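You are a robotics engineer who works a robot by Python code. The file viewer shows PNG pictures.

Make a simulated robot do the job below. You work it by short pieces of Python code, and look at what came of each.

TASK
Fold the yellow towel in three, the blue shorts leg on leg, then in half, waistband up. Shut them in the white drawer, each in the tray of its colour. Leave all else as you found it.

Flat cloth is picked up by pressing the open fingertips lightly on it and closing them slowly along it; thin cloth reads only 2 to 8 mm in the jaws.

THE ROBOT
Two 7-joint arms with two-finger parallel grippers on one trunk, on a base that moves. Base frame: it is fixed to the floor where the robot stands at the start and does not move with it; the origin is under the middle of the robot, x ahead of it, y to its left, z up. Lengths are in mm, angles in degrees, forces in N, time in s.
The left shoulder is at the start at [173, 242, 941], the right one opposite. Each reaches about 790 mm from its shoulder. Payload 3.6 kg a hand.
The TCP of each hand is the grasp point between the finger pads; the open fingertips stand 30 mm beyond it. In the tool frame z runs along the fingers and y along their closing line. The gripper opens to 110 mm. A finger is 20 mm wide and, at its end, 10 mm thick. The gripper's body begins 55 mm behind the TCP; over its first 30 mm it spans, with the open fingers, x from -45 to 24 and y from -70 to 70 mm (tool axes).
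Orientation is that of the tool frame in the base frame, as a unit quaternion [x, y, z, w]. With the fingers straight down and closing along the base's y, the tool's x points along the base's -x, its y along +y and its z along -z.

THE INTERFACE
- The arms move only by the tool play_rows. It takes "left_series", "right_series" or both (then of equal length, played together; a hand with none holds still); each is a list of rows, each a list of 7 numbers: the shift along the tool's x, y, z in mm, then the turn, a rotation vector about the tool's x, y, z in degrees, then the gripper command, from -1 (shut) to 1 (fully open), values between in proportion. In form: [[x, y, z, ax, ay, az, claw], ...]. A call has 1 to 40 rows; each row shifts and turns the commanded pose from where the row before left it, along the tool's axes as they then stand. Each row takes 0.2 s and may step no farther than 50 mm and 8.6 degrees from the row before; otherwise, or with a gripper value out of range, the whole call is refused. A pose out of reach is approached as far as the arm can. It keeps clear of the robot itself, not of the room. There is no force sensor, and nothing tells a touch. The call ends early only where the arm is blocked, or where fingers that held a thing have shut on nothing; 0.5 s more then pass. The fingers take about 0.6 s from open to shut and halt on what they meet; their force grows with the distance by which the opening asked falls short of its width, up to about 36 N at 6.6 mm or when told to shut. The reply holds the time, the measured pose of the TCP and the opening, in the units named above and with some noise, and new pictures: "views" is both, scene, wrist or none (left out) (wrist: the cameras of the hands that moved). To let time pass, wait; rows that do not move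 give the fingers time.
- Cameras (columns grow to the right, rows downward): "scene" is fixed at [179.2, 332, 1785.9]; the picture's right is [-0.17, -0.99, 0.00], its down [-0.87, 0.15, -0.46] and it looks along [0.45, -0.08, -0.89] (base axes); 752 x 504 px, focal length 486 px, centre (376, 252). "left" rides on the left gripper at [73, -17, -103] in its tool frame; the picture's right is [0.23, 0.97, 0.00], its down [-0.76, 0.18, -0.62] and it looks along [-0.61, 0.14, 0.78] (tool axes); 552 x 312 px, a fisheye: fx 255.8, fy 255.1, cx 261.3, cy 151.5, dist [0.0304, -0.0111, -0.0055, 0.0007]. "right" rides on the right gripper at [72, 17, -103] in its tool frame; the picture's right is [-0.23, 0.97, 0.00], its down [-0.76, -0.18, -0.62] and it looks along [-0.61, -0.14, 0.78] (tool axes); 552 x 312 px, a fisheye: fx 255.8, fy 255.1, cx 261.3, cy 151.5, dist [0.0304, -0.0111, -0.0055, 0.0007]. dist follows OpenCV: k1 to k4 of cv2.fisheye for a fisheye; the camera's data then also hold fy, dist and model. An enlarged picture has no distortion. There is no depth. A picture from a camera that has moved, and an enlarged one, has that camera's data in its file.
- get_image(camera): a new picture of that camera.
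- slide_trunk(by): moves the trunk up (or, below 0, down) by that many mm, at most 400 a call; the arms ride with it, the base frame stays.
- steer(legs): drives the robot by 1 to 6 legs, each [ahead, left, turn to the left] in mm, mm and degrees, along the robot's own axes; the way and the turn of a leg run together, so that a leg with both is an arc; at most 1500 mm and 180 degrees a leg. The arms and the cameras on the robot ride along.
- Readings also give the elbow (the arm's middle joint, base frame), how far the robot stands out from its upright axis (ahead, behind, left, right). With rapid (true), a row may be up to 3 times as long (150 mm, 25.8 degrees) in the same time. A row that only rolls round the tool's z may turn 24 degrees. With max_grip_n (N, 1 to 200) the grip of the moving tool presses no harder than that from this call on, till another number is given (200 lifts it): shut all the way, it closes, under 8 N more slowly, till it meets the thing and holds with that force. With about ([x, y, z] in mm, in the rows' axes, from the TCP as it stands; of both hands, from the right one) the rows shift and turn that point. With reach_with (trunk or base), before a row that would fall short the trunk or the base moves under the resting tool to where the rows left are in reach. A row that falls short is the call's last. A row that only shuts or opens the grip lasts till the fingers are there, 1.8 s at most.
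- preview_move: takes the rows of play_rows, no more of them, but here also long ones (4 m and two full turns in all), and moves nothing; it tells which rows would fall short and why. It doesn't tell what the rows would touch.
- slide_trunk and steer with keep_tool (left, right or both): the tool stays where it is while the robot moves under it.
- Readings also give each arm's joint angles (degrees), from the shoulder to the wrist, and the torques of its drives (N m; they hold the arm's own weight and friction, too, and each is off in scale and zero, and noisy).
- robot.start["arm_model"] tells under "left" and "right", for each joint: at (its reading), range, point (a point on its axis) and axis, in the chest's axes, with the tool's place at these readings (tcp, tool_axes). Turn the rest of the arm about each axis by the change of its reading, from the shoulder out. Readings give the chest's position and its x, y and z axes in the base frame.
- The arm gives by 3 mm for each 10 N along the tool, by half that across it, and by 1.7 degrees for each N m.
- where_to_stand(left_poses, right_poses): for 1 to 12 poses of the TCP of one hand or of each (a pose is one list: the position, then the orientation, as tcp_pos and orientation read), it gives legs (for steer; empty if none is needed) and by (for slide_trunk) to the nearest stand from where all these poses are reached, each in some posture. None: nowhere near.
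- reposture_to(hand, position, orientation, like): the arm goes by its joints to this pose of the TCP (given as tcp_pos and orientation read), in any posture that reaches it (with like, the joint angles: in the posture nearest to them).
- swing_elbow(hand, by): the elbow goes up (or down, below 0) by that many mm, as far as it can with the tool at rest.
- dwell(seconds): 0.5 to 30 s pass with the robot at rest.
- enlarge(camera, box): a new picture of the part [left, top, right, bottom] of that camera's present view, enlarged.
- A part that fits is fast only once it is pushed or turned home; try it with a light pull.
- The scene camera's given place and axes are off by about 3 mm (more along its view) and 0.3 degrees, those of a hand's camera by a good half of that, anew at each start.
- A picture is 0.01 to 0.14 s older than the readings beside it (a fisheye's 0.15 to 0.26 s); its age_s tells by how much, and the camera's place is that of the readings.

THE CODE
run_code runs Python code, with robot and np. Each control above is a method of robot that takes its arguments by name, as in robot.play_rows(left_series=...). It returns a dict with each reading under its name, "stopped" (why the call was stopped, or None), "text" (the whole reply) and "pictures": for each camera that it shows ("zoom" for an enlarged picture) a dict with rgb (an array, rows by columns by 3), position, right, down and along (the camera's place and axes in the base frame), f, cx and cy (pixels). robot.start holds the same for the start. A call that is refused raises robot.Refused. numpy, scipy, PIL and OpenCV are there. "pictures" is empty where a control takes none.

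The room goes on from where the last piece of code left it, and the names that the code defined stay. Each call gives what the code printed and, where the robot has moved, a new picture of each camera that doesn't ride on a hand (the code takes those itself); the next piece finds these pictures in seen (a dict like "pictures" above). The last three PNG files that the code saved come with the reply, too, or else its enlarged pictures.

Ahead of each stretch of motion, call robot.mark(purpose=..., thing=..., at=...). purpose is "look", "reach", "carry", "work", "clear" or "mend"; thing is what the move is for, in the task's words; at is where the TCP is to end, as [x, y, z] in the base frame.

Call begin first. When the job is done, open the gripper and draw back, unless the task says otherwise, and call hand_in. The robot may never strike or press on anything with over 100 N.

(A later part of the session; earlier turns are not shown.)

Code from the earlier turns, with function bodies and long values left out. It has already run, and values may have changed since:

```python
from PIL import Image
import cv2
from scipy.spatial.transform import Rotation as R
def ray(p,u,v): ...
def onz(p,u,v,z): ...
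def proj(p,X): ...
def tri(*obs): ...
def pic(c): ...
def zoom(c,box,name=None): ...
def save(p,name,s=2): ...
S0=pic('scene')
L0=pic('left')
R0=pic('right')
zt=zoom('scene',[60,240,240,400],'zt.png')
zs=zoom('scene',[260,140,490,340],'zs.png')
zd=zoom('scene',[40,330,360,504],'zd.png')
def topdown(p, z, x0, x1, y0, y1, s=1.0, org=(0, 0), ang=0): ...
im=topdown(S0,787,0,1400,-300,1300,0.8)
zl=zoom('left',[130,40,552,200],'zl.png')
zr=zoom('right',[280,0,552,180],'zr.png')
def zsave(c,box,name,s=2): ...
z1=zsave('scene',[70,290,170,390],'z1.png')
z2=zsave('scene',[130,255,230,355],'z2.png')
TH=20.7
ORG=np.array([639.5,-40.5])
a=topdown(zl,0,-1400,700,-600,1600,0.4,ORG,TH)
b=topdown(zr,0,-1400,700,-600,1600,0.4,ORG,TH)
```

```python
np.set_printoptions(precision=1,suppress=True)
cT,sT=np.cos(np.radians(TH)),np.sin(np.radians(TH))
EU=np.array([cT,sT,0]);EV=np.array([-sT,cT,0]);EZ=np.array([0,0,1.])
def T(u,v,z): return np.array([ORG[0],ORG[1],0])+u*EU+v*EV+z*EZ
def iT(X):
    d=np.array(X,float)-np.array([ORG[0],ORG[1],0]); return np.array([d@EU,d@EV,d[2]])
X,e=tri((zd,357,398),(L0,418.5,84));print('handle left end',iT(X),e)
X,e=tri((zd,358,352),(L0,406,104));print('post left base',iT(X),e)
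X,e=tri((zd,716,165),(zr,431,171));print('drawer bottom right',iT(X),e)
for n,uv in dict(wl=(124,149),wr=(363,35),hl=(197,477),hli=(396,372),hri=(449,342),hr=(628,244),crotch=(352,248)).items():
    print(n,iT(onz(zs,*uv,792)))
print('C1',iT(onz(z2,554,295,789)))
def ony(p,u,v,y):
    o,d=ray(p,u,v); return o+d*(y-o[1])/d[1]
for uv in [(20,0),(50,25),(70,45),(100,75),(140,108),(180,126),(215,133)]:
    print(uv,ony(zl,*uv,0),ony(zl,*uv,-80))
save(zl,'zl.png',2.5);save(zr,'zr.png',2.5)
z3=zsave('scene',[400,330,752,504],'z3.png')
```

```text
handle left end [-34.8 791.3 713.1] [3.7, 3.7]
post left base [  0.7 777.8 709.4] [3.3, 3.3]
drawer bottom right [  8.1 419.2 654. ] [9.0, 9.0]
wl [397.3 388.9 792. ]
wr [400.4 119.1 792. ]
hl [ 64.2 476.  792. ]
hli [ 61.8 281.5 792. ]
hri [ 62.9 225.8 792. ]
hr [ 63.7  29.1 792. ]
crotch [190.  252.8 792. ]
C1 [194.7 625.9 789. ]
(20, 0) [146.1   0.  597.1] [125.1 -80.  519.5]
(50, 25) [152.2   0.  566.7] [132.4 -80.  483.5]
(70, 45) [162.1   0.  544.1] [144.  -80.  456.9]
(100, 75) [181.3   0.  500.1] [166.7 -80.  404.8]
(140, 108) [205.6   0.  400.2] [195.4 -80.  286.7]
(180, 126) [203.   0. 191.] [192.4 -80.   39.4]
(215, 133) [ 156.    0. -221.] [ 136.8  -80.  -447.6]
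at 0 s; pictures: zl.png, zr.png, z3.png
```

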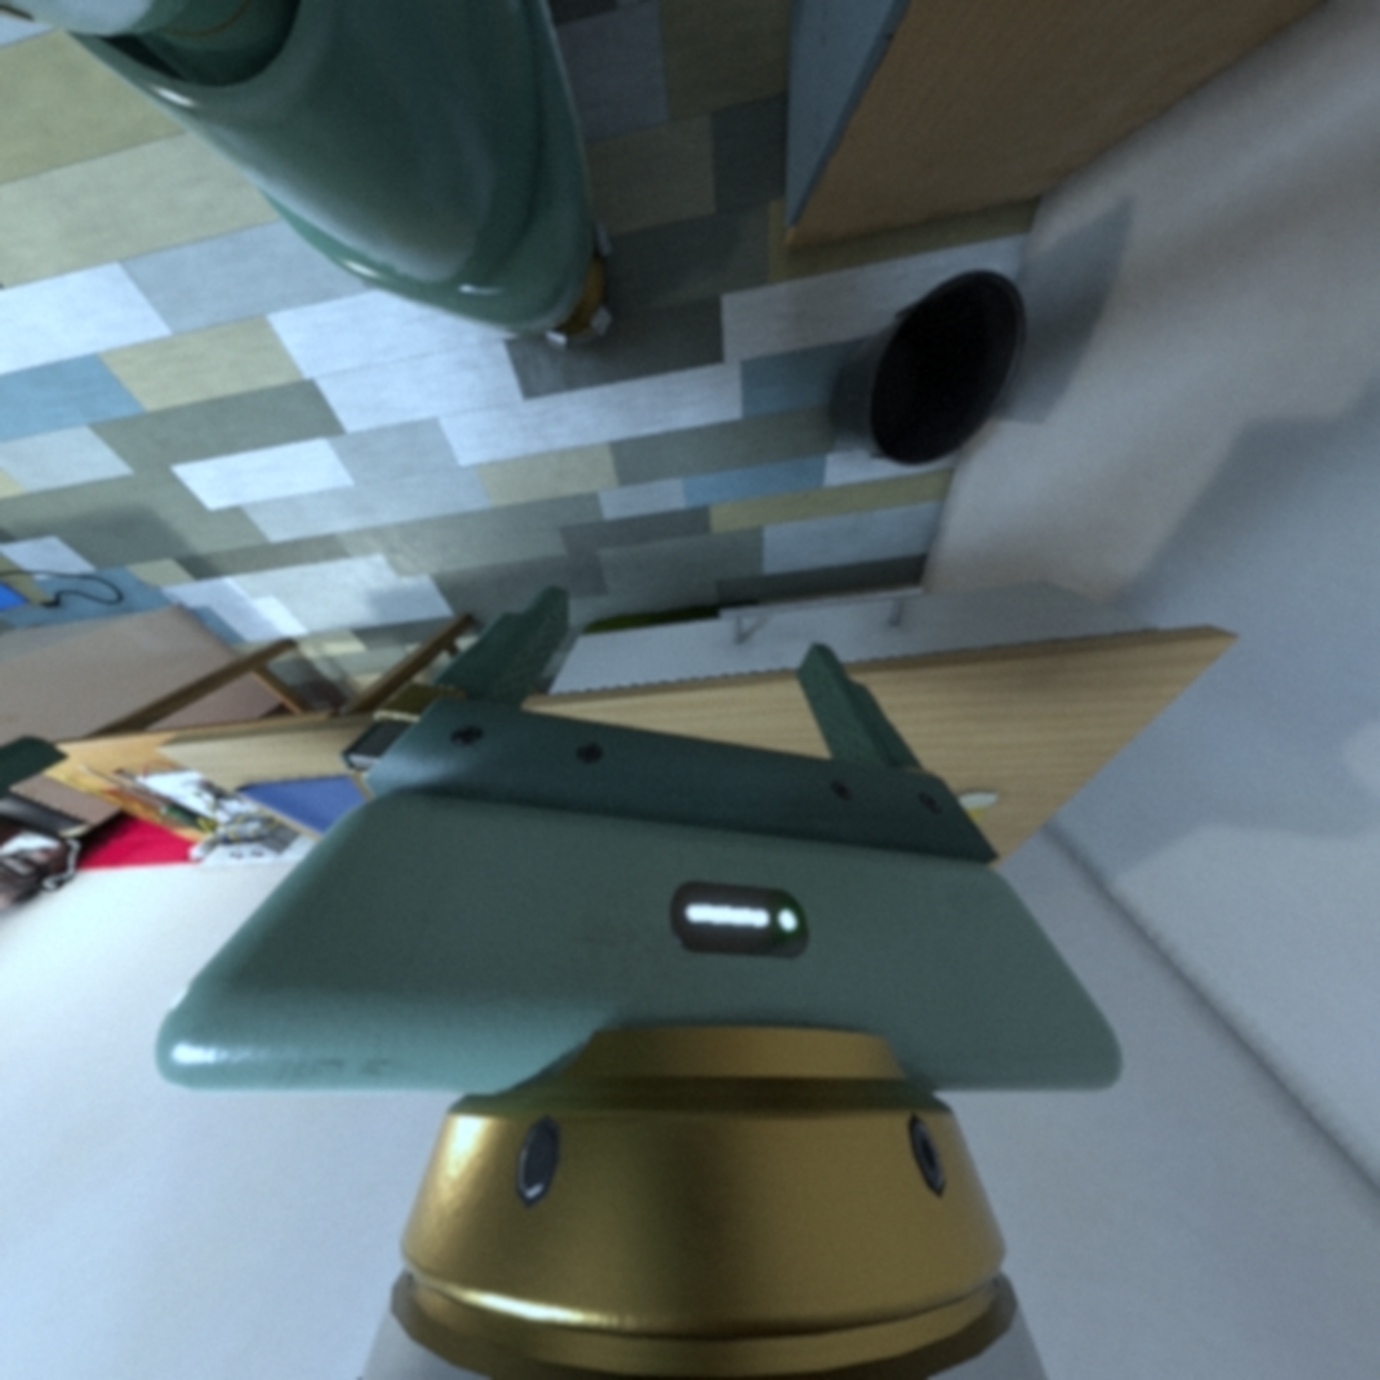

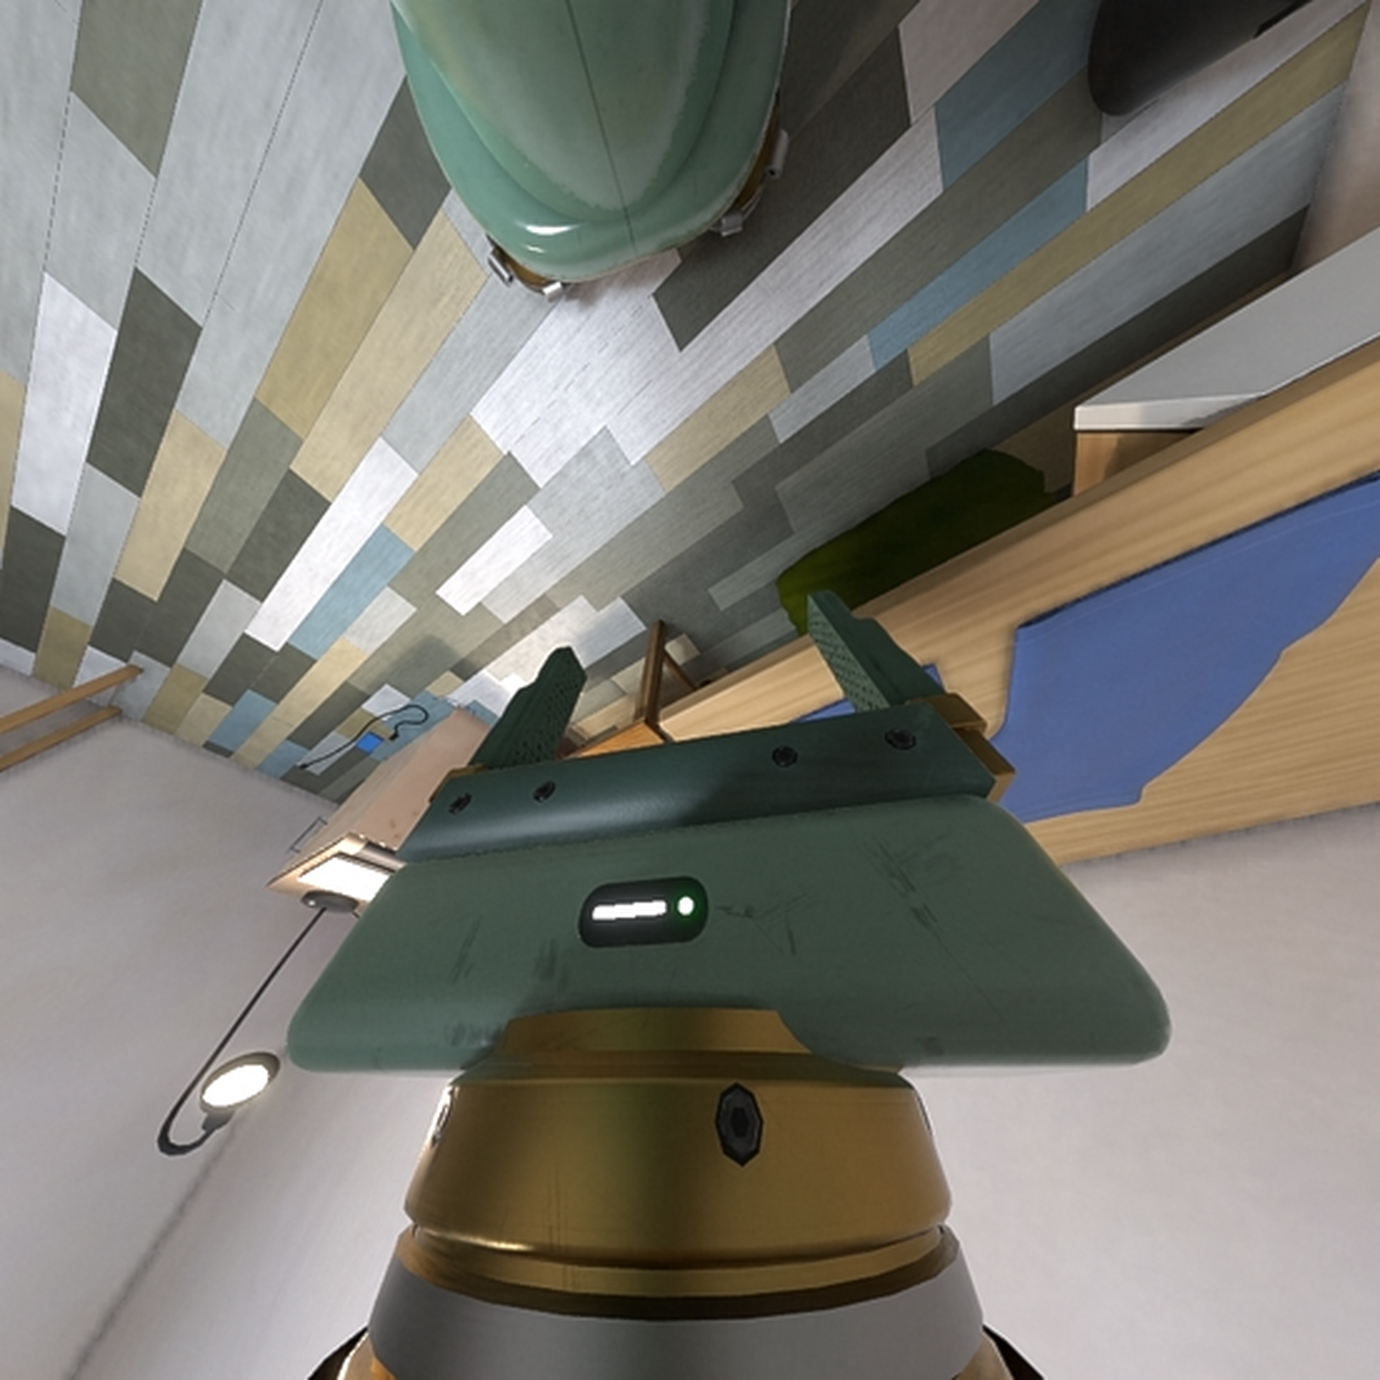

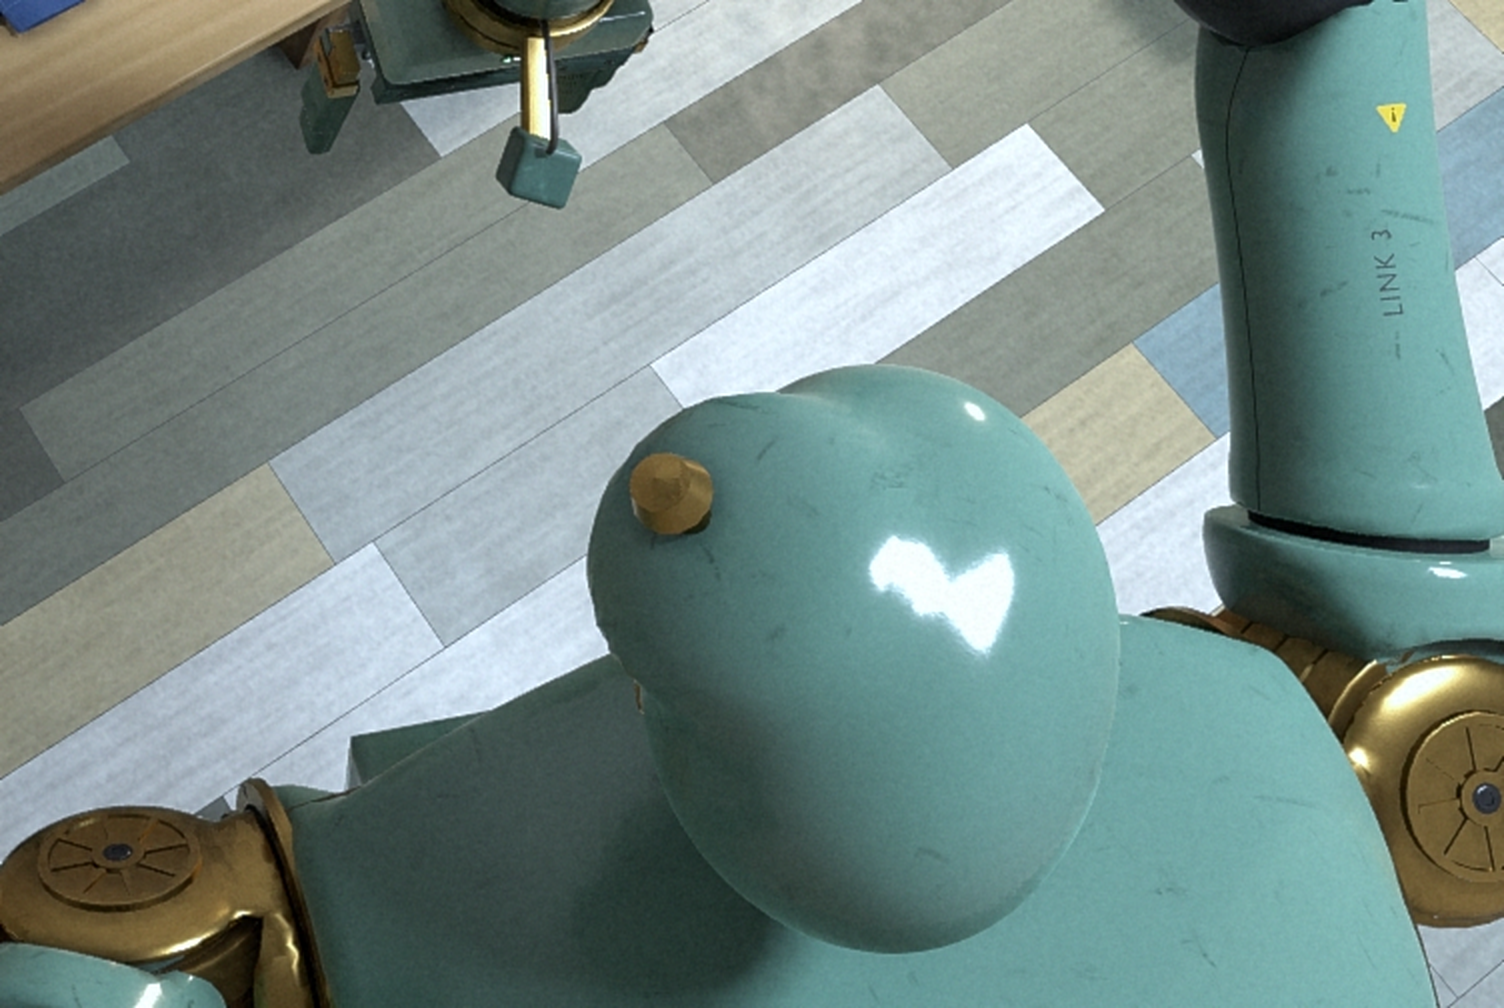

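```python
from scipy.optimize import least_squares
from scipy.interpolate import PchipInterpolator
from scipy.spatial.transform import Slerp
AM=robot.start['arm_model']
def fk(h,q):
    m=AM[h];Rm=np.eye(3);t=np.zeros(3);pts=[]
    for i in range(7):
        a=np.array(m['axis'][i]);a/=np.linalg.norm(a);p=np.array(m['point'][i])
        pts.append(Rm@p+t)
        Ri=R.from_rotvec(a*np.radians(q[i]-m['at'][i])).as_matrix()
        t=Rm@(p-Ri@p)+t;Rm=Rm@Ri
    return Rm@np.array(m['tcp'])+t,Rm@np.array(m['tool_axes']).T,pts
def chest_at(u,v,head=0):
    Rz=R.from_euler('z',TH+head,degrees=True).as_matrix()
    return T(u,v,0)+Rz@np.array([151.4,4.5,948.9]),Rz@R.from_euler('y',25.47,degrees=True).as_matrix()
def chest_now(): return np.array(ST['chest position']),np.array(ST['chest axes']).T
def ik(h,P,Rt,ch,q0,w=0.02):
    cp,cR=ch;Pl=cR.T@(P-cp);Rl=cR.T@Rt.as_matrix();rg=np.array(AM[h]['range'])
    q0=np.clip(q0,rg[:,0]+1.1,rg[:,1]-1.1)
    def f(q):
        p,Rm,_=fk(h,q)
        return np.r_[p-Pl,300*R.from_matrix(Rm@Rl.T).as_rotvec(),w*(q-q0)]
    s=least_squares(f,q0,bounds=(rg[:,0]+1,rg[:,1]-1),max_nfev=60)
    el=cp+cR@fk(h,s.x)[2][3]
    return s.x,float(np.linalg.norm(s.fun[:6])),el
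def Tv(a): return a[0]*EU+a[1]*EV+a[2]*EZ
def ori(zd,xd):
    # tool z and approximate tool x (camera side), in table axes
    z=Tv(np.array(zd,float));z/=np.linalg.norm(z);x=Tv(np.array(xd,float));x-=z*(x@z);x/=np.linalg.norm(x)
    return R.from_matrix(np.stack([x,np.cross(z,x),z],1))
def down(yaw=0,lean=0,az=0):
    # fingers down; yaw 0: closing along v, camera towards the robot; lean: fingers tip towards azimuth az
    r=R.from_euler('z',yaw,degrees=True)*ori([0,0,-1],[-1,0,0])
    d=Tv([np.cos(np.radians(az)),np.sin(np.radians(az)),0])
    return R.from_rotvec(np.cross(-EZ,d)*np.radians(lean))*r
ST=robot.start;CMD={};GR={'left':1.,'right':1.}
def meas(h): return np.array(ST[h+'_tcp_pos'],float),R.from_quat(ST[h+'_orientation'])
def sync(hs=('left','right')):
    for h in hs: CMD[h]=meas(h)
sync()
def show(hs=('left','right')):
    for h in hs:
        p,r=meas(h);M=r.as_matrix()
        tv=lambda a:np.array([a@EU,a@EV,a[2]]).round(2).tolist()
        print(h,'tcp',iT(p),'err',(iT(p)-iT(CMD[h][0])),round(np.degrees((r*CMD[h][1].inv()).magnitude()),1),'z',tv(M[:,2]),'x',tv(M[:,0]),'w',ST[h+'_gripper_width'])
        print('    q',ST[h+'_joint angles'],'elbow',iT(ST[h+'_elbow']),'tau',ST[h+'_joint torques'])
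    x,y,hd=ST['robot x, y, heading']
    print('t',ST['t'],'robot',iT([x,y,0])[:2],round(hd-TH,1),'chest',iT(ST['chest position']),'stopped',ST['stopped'])
for h in ('left','right'):
    p,Rm,pts=fk(h,ST[h+'_joint angles']);cp,cR=chest_now();print(cp+cR@p,cp+cR@pts[3],cp+cR@pts[5])
ch=chest_at(-310,525)
for h,P,Rt in [('right',T(205,640,817),down(90)),('right',T(205,640,817),down(-90)),('right',T(205,640,817),down(108,15,100)),
               ('right',T(200,600,1350),ori([0,1,0],[0,0,-1])),('right',T(200,600,1350),ori([0,1,0],[0,0,1])),
               ('right',T(470,540,950),down(90,30,0)),('right',T(470,540,950),down(-90,30,0)),
               ('left',T(470,820,950),down(90,30,0)),('left',T(470,820,950),down(-90,30,0)),
               ('left',T(200,650,1050),ori([0,-1,0],[0,0,-1])),('left',T(200,650,1050),ori([0,-1,0],[0,0,1]))]:
    q,e,el=ik(h,P,Rt,ch,np.array(ST[h+'_joint angles']));print(h,iT(P),q,round(e,1),iT(el))
print(robot.where_to_stand(right_poses=[list(T(205,640,817))+list(down(90).as_quat())],left_poses=[list(T(400,820,850))+list(down(-90).as_quat())])['text'])
```

```text
[334.6 454.8 920.9] [  49.5  428.6 1160. ] [ 333.5  455.5 1110.8]
[505.9  12.3 911.9] [ 456.2 -269.9 1071.1] [ 506.5   13.6 1101.9]
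right [205. 640. 817.] [ 152.3   -7.1 -115.1  107.2  -90.    58.4 -171. ] 110.6 [ 111.3  352.4 1114.6]
right [205. 640. 817.] [ 121.6   -7.1  -84.6   79.7 -124.4  117.6  -42.2] 0.0 [162.8 355.2 976.2]
right [205. 640. 817.] [ 160.3   -6.1 -126.8  115.3  -90.    23.8 -171. ] 113.0 [  89.4  344.2 1145.2]
right [ 200.  600. 1350.] [ 142.8   15.9  -50.4   86.5  -90.    45.6 -171. ] 77.5 [ 122.4  223.6 1097.6]
right [ 200.  600. 1350.] [143.7   6.6 -41.9  61.  -79.1  68.5 -30.7] 0.0 [ 123.5  271.2 1107.7]
right [470. 540. 950.] [ 164.9   -6.7 -146.    89.2 -101.5   31.6 -171. ] 143.8 [  77.2  340.  1159.2]
right [470. 540. 950.] [ 135.2  -14.4  -95.8   21.9 -119.5   95.4  -81.9] 0.1 [ 137.4  393.4 1037.7]
left [470. 820. 950.] [-40.5 146.   78.9  61.1 118.9 -89.2 143.5] 0.3 [ 112.   921.7 1047.5]
left [470. 820. 950.] [-40.6 146.   79.1  61.1 118.8 -89.4 -36.4] 0.3 [ 112.2  921.7 1047.1]
left [ 200.  650. 1050.] [ 86.1  50.5 -28.8 116.7 150.9 -60.4 -16.4] 0.0 [  53.9 1002.7  860.4]
left [ 200.  650. 1050.] [ 97.6  59.2 -45.9 116.7 163.  -51.7 148.5] 0.0 [  34.2 1028.3  905.7]
legs: [[225.0, 450.0, 0.0], [0.0, 0.0, 15.0]]
by: 100.0
at 0 s; pictures: scene
```

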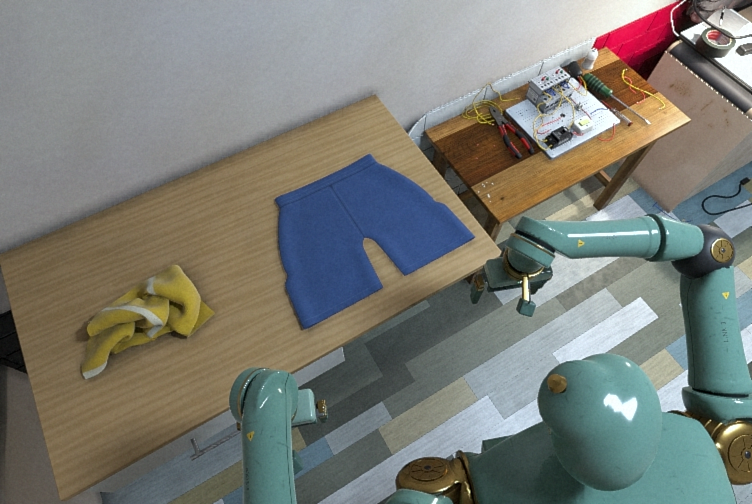

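```python
def upd(r):
    global ST
    ST={**ST,**r}; return r
def leg_to(u,v,head=0):
    x,y,hd=ST['robot x, y, heading'];d=T(u,v,0)[:2]-np.array([x,y]);dt=TH+head-hd
    a=np.radians(hd+dt/2);k=np.sinc(np.radians(dt)/2/np.pi)
    return [float((d[0]*np.cos(a)+d[1]*np.sin(a))/k),float((-d[0]*np.sin(a)+d[1]*np.cos(a))/k),float(dt)]
lg=leg_to(-315,520);print(lg)
robot.mark(purpose='reach',thing='yellow towel',at=T(190,535,912).tolist())
r=upd(robot.steer(legs=[lg]));sync();show();print(r['text'])
print({k:v for k,v in r['pictures']['scene'].items() if k!='rgb'})
R1=pic('right');L1=pic('left');save(R1,'r.png');save(L1,'l.png')
```

```text
[216.47486760681073, 306.9954372189424, 20.8]
left tcp [ 15.7 986.1 920.7] err [0. 0. 0.] 0.0 z [0.01, -0.01, -1.0] x [-1.0, -0.0, -0.01] w 110.0
    q [60.3, 146.2, -33.4, 127.7, 161.3, -90.4, 25.2] elbow [-270.   958.8 1160.1] tau [0.26, 8.49, 4.32, -3.14, -0.08, 0.02, 0.04]
right tcp [189.5 544.5 911.6] err [0. 0. 0.] 0.0 z [-0.0, -0.01, -1.0] x [-1.0, -0.0, 0.0] w 110.0
    q [140.0, 10.5, -88.6, 94.5, -103.6, 115.4, -132.9] elbow [ 140.   261.9 1071.1] tau [16.3, 1.79, 6.55, -1.41, 0.07, 0.19, 0.0]
t 3.8 robot [-315.   530.1] 0.3 chest [-162.3  530.4  949. ] stopped None
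t: 3.8
left_tcp_pos: [305.6, 887.5, 920.7]
left_orientation: [-0.18, 0.984, -0.002, 0.003]
left_gripper_width: 110.0
left_joint angles: [60.3, 146.2, -33.4, 127.7, 161.3, -90.4, 25.2]
left_joint torques: [0.26, 8.49, 4.32, -3.14, -0.08, 0.02, 0.04]
left_elbow: [48.0, 761.0, 1160.1]
right_tcp_pos: [624.3, 535.8, 911.6]
right_orientation: [-0.18, 0.984, -0.003, -0.001]
right_gripper_width: 110.0
right_joint angles: [140.0, 10.5, -88.6, 94.5, -103.6, 115.4, -132.9]
right_joint torques: [16.3, 1.79, 6.55, -1.41, 0.07, 0.19, 0.0]
right_elbow: [677.9, 254.0, 1071.1]
trunk travel left (down, up): [-63.0, 700.0]
robot x, y, heading: [157.5, 344.0, 21.0]
stands out: [570.0, 310.0, 530.0, 320.0]
chest position: [300.2, 398.3, 949.0]
chest axes: [[0.843, 0.3235, -0.4298], [-0.3583, 0.9336, 0.0001], [0.4013, 0.1539, 0.9029]]
{'position': array([ 179.2,  332. , 1785.9]), 'right': array([-0.2, -1. ,  0. ]), 'down': array([-0.9,  0.1, -0.5]), 'along': array([ 0.5, -0.1, -0.9]), 'f': 485.5, 'cx': 376.0, 'cy': 252.0, 'age_s': 0.026}
at 4 s; pictures: scene, r.png, l.png
```

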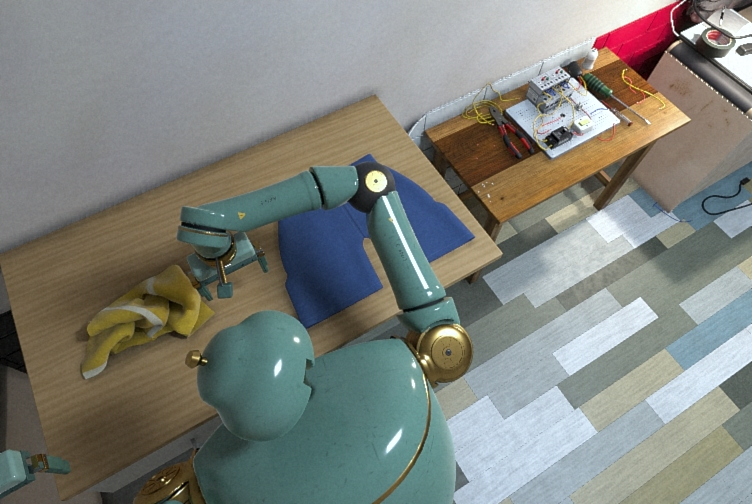

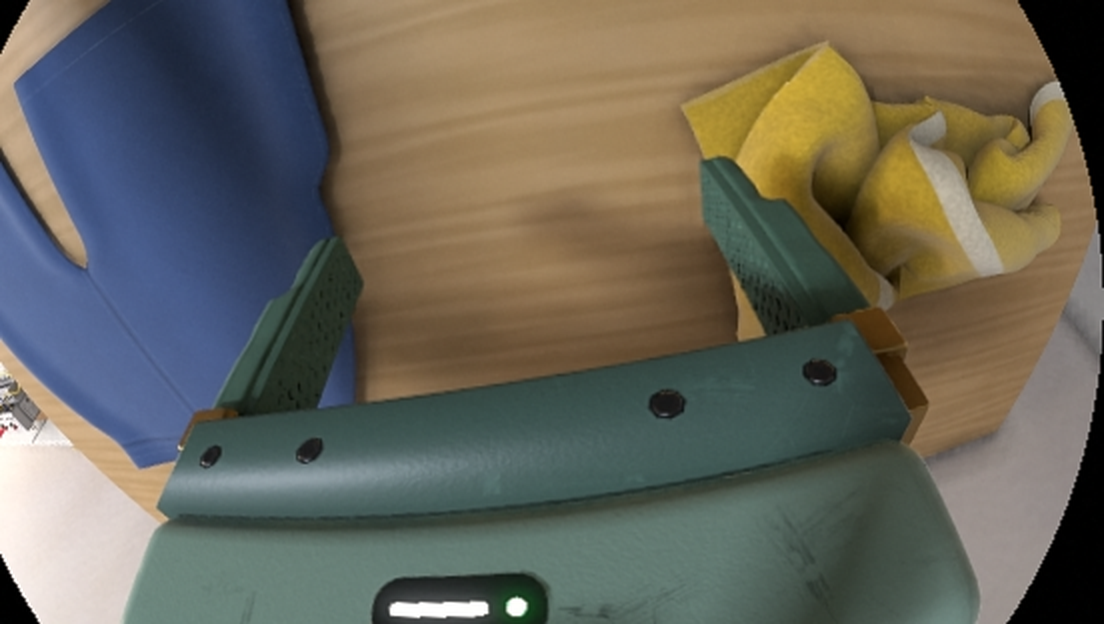

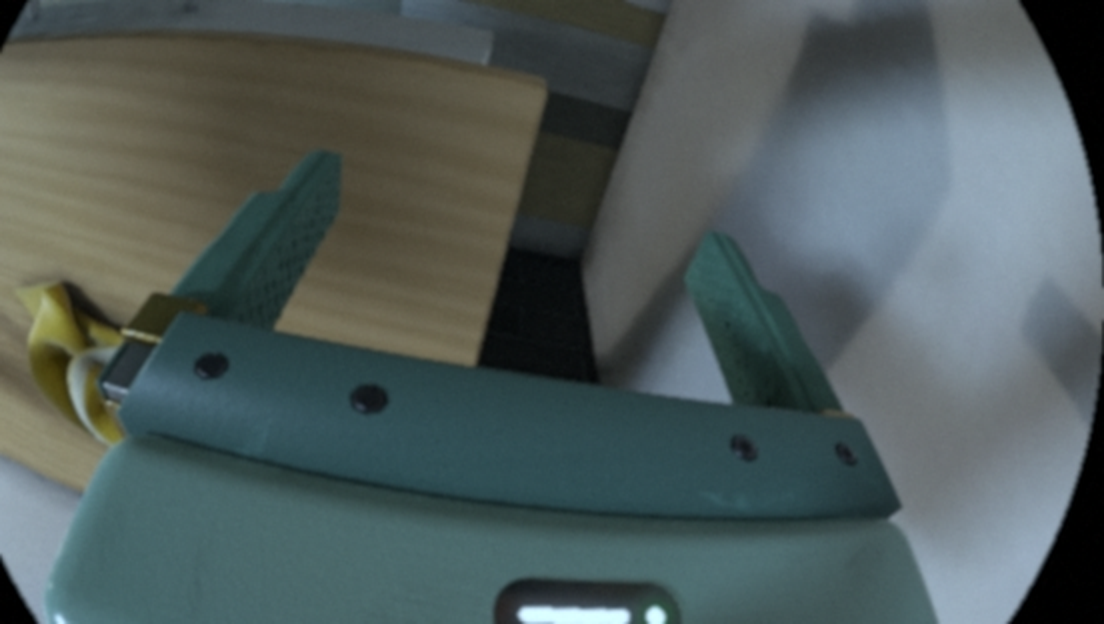

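```python
za=zsave('right',[325,5,465,115],'za.png')
def tt(*o):
    X,e=tri(*o);return iT(X),e
print('C1',tt((z2,554,295),(R1,341,53)))
print('F',tt((z2,419,413),(R1,413.5,21)))
print('hem in',tt((zs,396,372),(R1,8,44)))
print('crotch',tt((zs,352,248),(R1,43,133.5)))
print('NL',tt((S0,61,500),(L1,274,42)),tt((L0,529.5,123),(L1,274,42)))
zb=zsave('right',[420,25,552,160],'zb.png')
zc=zsave('left',[0,120,90,235],'zc.png',1.5)
```

```text
C1 (array([208.7, 627.7, 756.4]), [2.7, 2.7])
F (array([172.1, 693.6, 790.9]), [1.1, 1.1])
hem in (array([ 60.8, 282.4, 804.9]), [3.9, 3.9])
crotch (array([185.3, 255.8, 805.4]), [1.7, 1.7])
NL (array([ -8.8, 991.3, 815.3]), [0.3, 0.3]) (array([ -2.6, 993.4, 793. ]), [0.5, 0.5])
at 4 s; pictures: za.png, zb.png, zc.png
```

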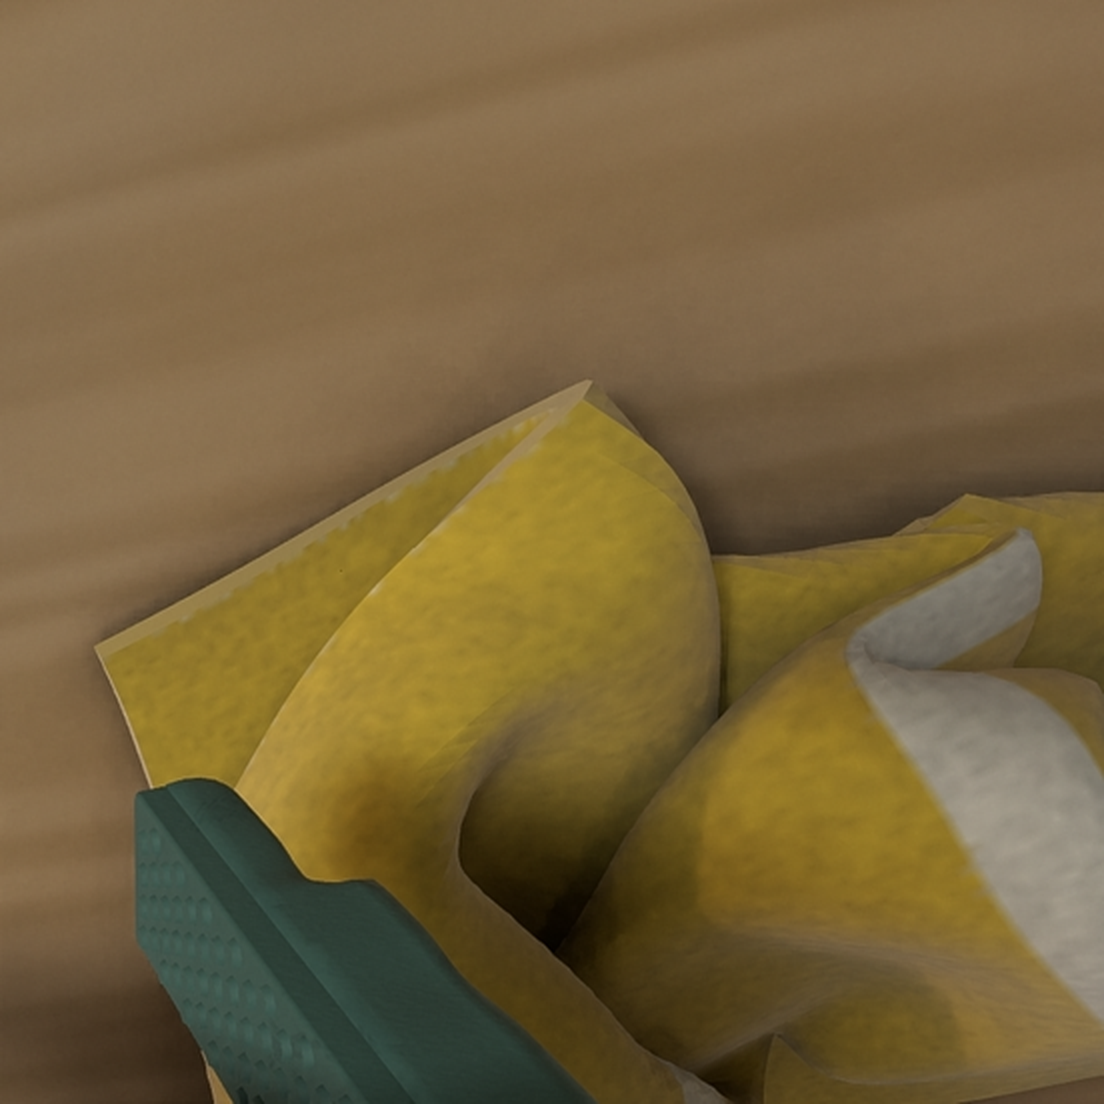

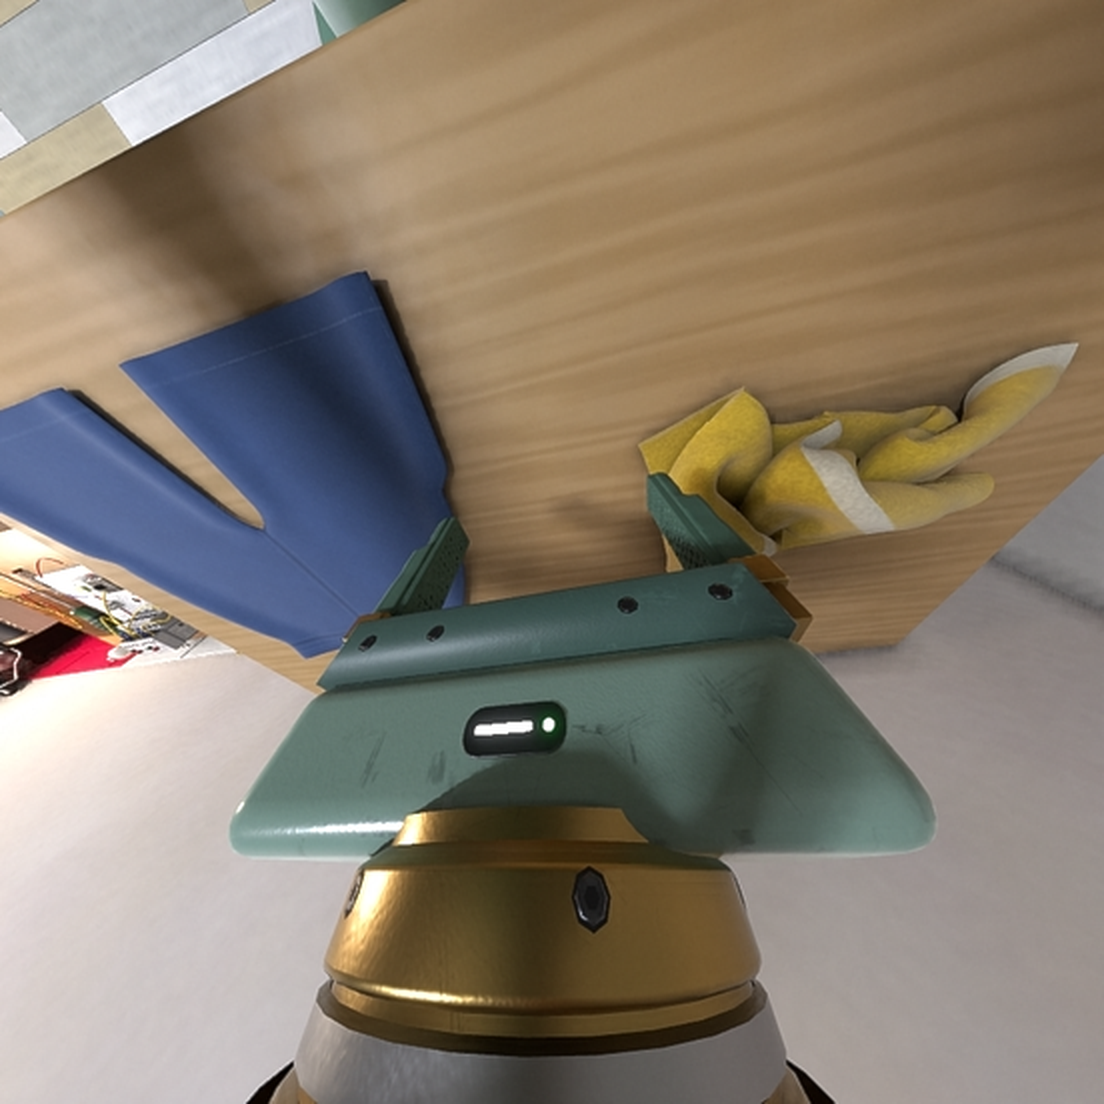

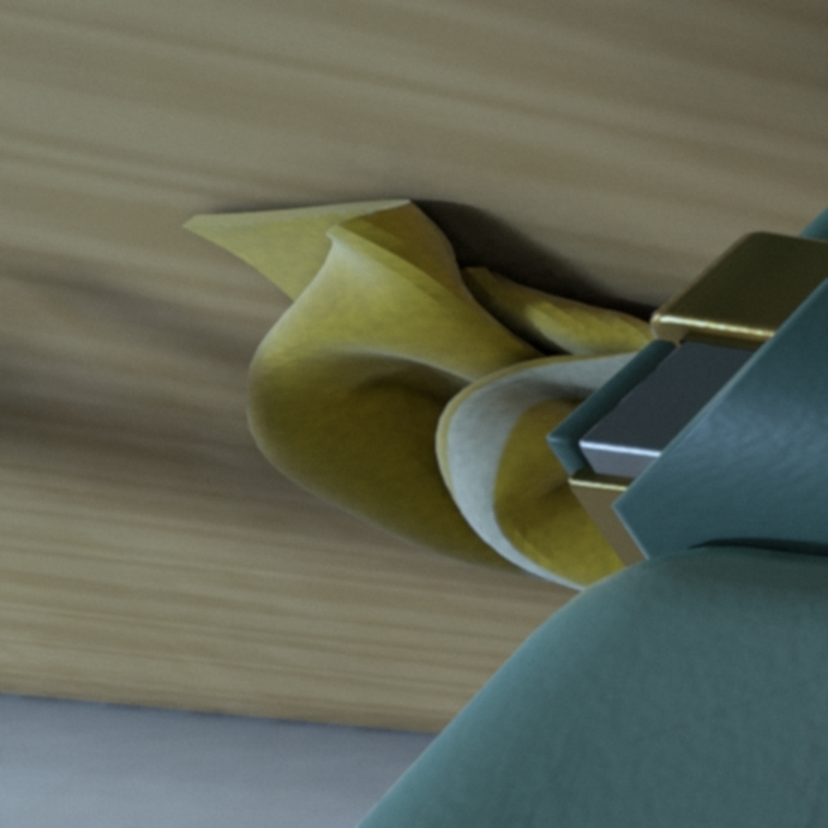

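```python
print('C1',tt((za,96/2,650/2),(zc,183/1.5,225/1.5)))
print('F',tt((za,590/2,381/2),(zc,409/1.5,201/1.5)))
print('C1 3',tt((za,96/2,650/2),(zc,183/1.5,225/1.5),(z2,554,295)))
print('hem in',tt((R0,466,113),(R1,8,44)))
print('hem in2',tt((zr,1015/2.5,627/2.5),(zb,120/2,364/2)))
print('hem R in',tt((zr,935/2.5,665/2.5),(zb,62/2,389/2)))
print('waist l',tt((zr,1028/2.5,820/2.5),(zs,124,149)))
for z in (785,790,795):
    print(z,iT(onz(za,48,325,z)),iT(onz(zc,122,150,z)),iT(onz(z2,554,295,z)))
# texture matching for the plane height between the scene and right views
def plane_ncc(pa,pb,z,box):
    a=topdown(pa,z,*box,1,ORG,TH).astype(np.float32).mean(2);b=topdown(pb,z,*box,1,ORG,TH).astype(np.float32).mean(2)
    a=cv2.GaussianBlur(a,(0,0),1.5)-cv2.GaussianBlur(a,(0,0),10);b=cv2.GaussianBlur(b,(0,0),1.5)-cv2.GaussianBlur(b,(0,0),10)
    return float((a*b).sum()/np.sqrt((a*a).sum()*(b*b).sum()))
a=topdown(zb,789,100,330,560,900,3,ORG,TH);b=topdown(zt,789,100,330,560,900,3,ORG,TH)
Image.fromarray(np.vstack([a,b])).save('td.png')
```

```text
C1 (array([190.5, 613.2, 808.9]), [1.7, 1.7])
F (array([166.7, 683.4, 809. ]), [0.1, 0.1])
C1 3 (array([187.3, 617.9, 810.4]), [5.9, 2.3, 6.3])
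hem in (array([ 61.9, 274.5, 800.9]), [1.2, 1.2])
hem in2 (array([ 58.7, 273.4, 801. ]), [0.0, 0.0])
hem R in (array([ 60.4, 218.3, 803.2]), [0.0, 0.0])
waist l (array([457.1, 340.1, 747.7]), [47.7, 47.7])
785 [197.2 618.3 785. ] [220.6 572.8 785. ] [196.7 626.4 785. ]
790 [195.4 617.  790. ] [214.8 581.2 790. ] [194.2 625.8 790. ]
795 [193.7 615.8 795. ] [208.9 589.5 795. ] [191.7 625.2 795. ]
at 4 s; pictures: td.png
```

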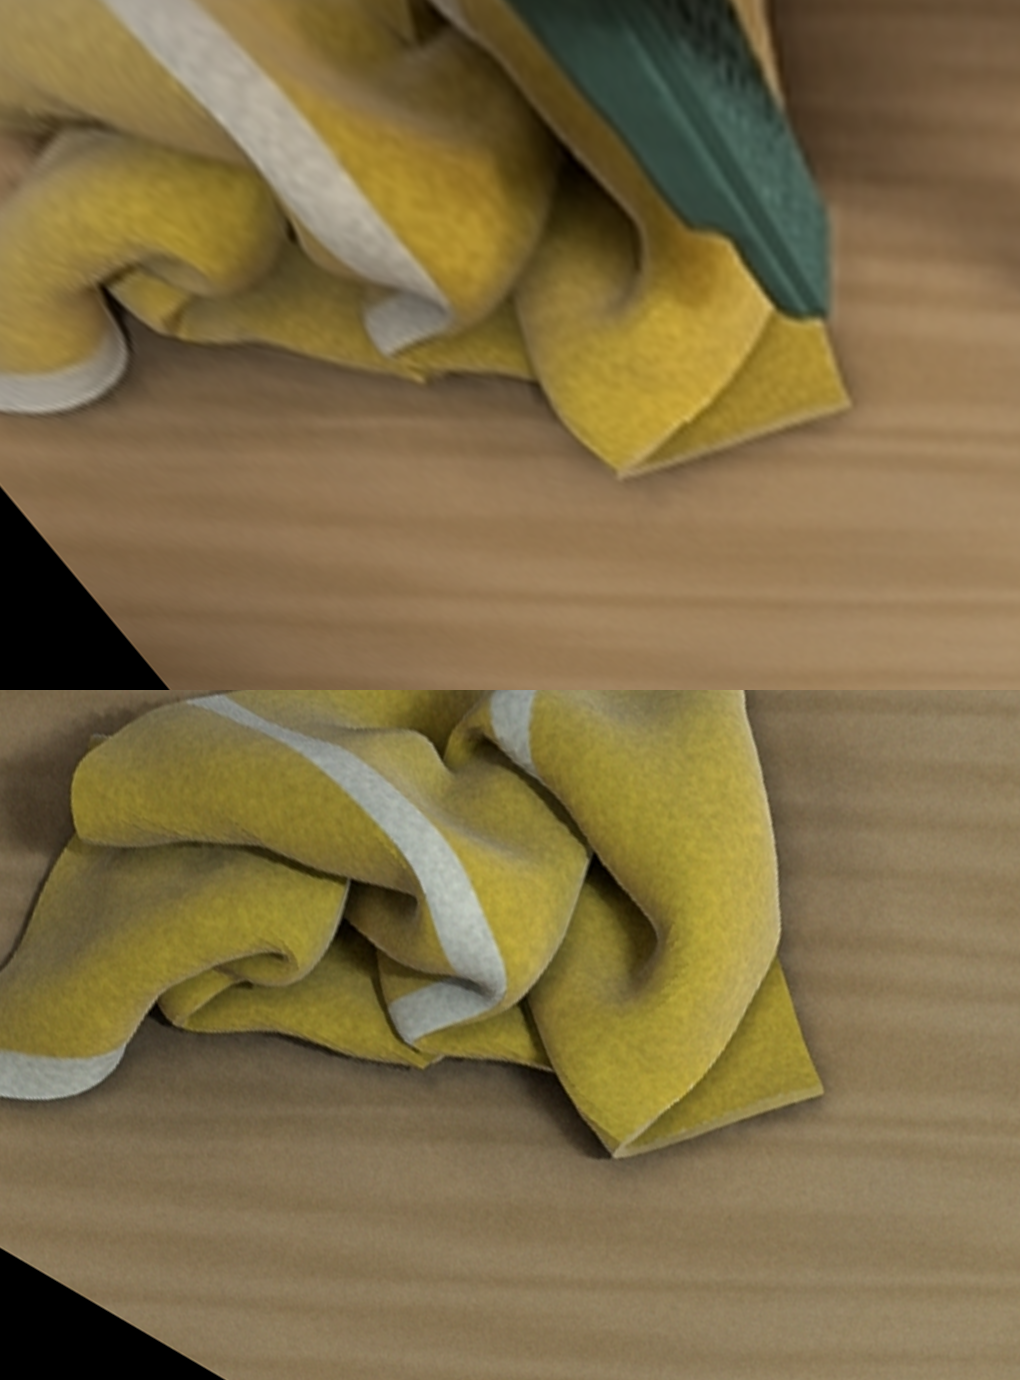

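```python
from PIL import ImageDraw
def mark_img(p,pts,name,s=2,labels=None):
    im=Image.fromarray(p['rgb']);im=im.resize((int(im.width*s),int(im.height*s)),Image.LANCZOS);d=ImageDraw.Draw(im)
    for i,(x,y) in enumerate(proj(p,pts)*s):
        d.ellipse([x-3,y-3,x+3,y+3],outline='red')
        if labels: d.text((x+4,y-4),str(labels[i]),fill='red')
    im.save(name)
pts=[];lb=[]
for uv in [(190,295),(150,345),(120,395)]:
    for z in (810,825,840,855,870):
        pts.append(onz(za,*uv,z));lb.append(z);print(uv,iT(pts[-1]))
mark_img(zc,pts,'m.png',2,lb)
```

```text
(190, 295) [189.3 656.5 810. ]
(190, 295) [184.  649.6 825. ]
(190, 295) [178.7 642.7 840. ]
(190, 295) [173.4 635.8 855. ]
(190, 295) [168.1 628.9 870. ]
(150, 345) [202.8 645.3 810. ]
(150, 345) [196.5 639.2 825. ]
(150, 345) [190.2 633.1 840. ]
(150, 345) [183.9 627.  855. ]
(150, 345) [177.7 620.9 870. ]
(120, 395) [218.5 636.4 810. ]
(120, 395) [211.1 630.9 825. ]
(120, 395) [203.6 625.5 840. ]
(120, 395) [196.2 620.  855. ]
(120, 395) [188.8 614.6 870. ]
at 4 s; pictures: m.png
```

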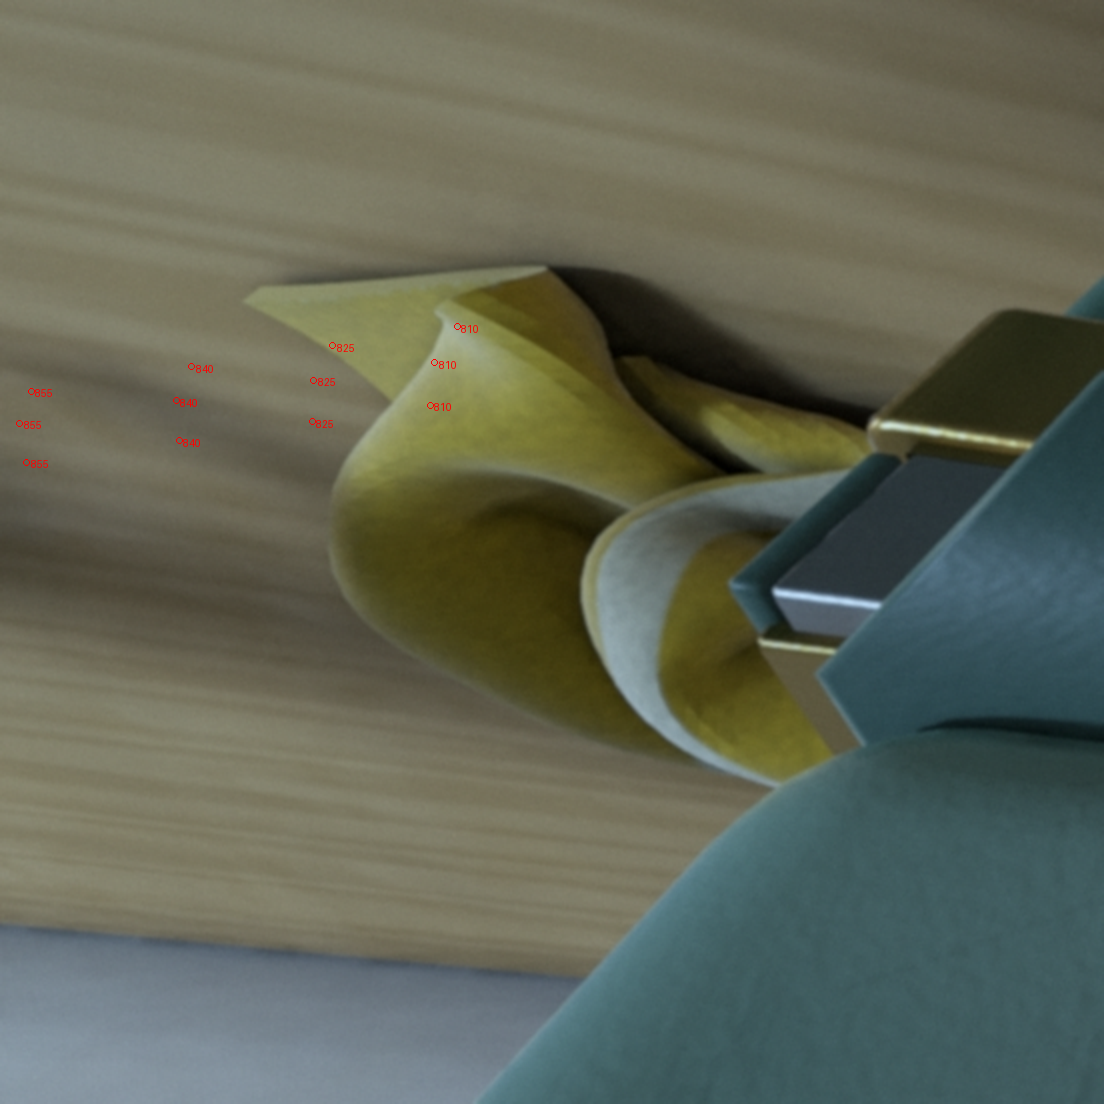

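```python
ze=zsave('right',[480,25,545,125],'ze.png')
print({k:v for k,v in ze.items() if k!='rgb'})
print('C3',tt((zb,1078/2,344/2),(z1,204,448.5)),tt((zb,1078/2,344/2),(zl,1000/2.5,797/2.5)),tt((z1,204,448.5),(L0,455,217.5)))
a=topdown(zb,805,120,400,720,1000,3,ORG,TH);b=topdown(z1,805,120,400,720,1000,3,ORG,TH)
Image.fromarray(np.hstack([a,b])).save('td.png')
```

```text
{'position': array([ 550.1,  526.2, 1015.8]), 'right': array([-0.1,  1. , -0. ]), 'down': array([0.8, 0.1, 0.6]), 'along': array([ 0.6,  0.1, -0.8]), 'f': 275.0, 'cx': -37.9, 'cy': 589.5, 'age_s': 0.195}
C3 (array([194.6, 905. , 792.3]), [0.5, 0.5]) (array([191.2, 889.8, 806.7]), [3.6, 3.6]) (array([190.9, 896.3, 804.7]), [4.7, 4.7])
at 4 s; pictures: ze.png, td.png
```

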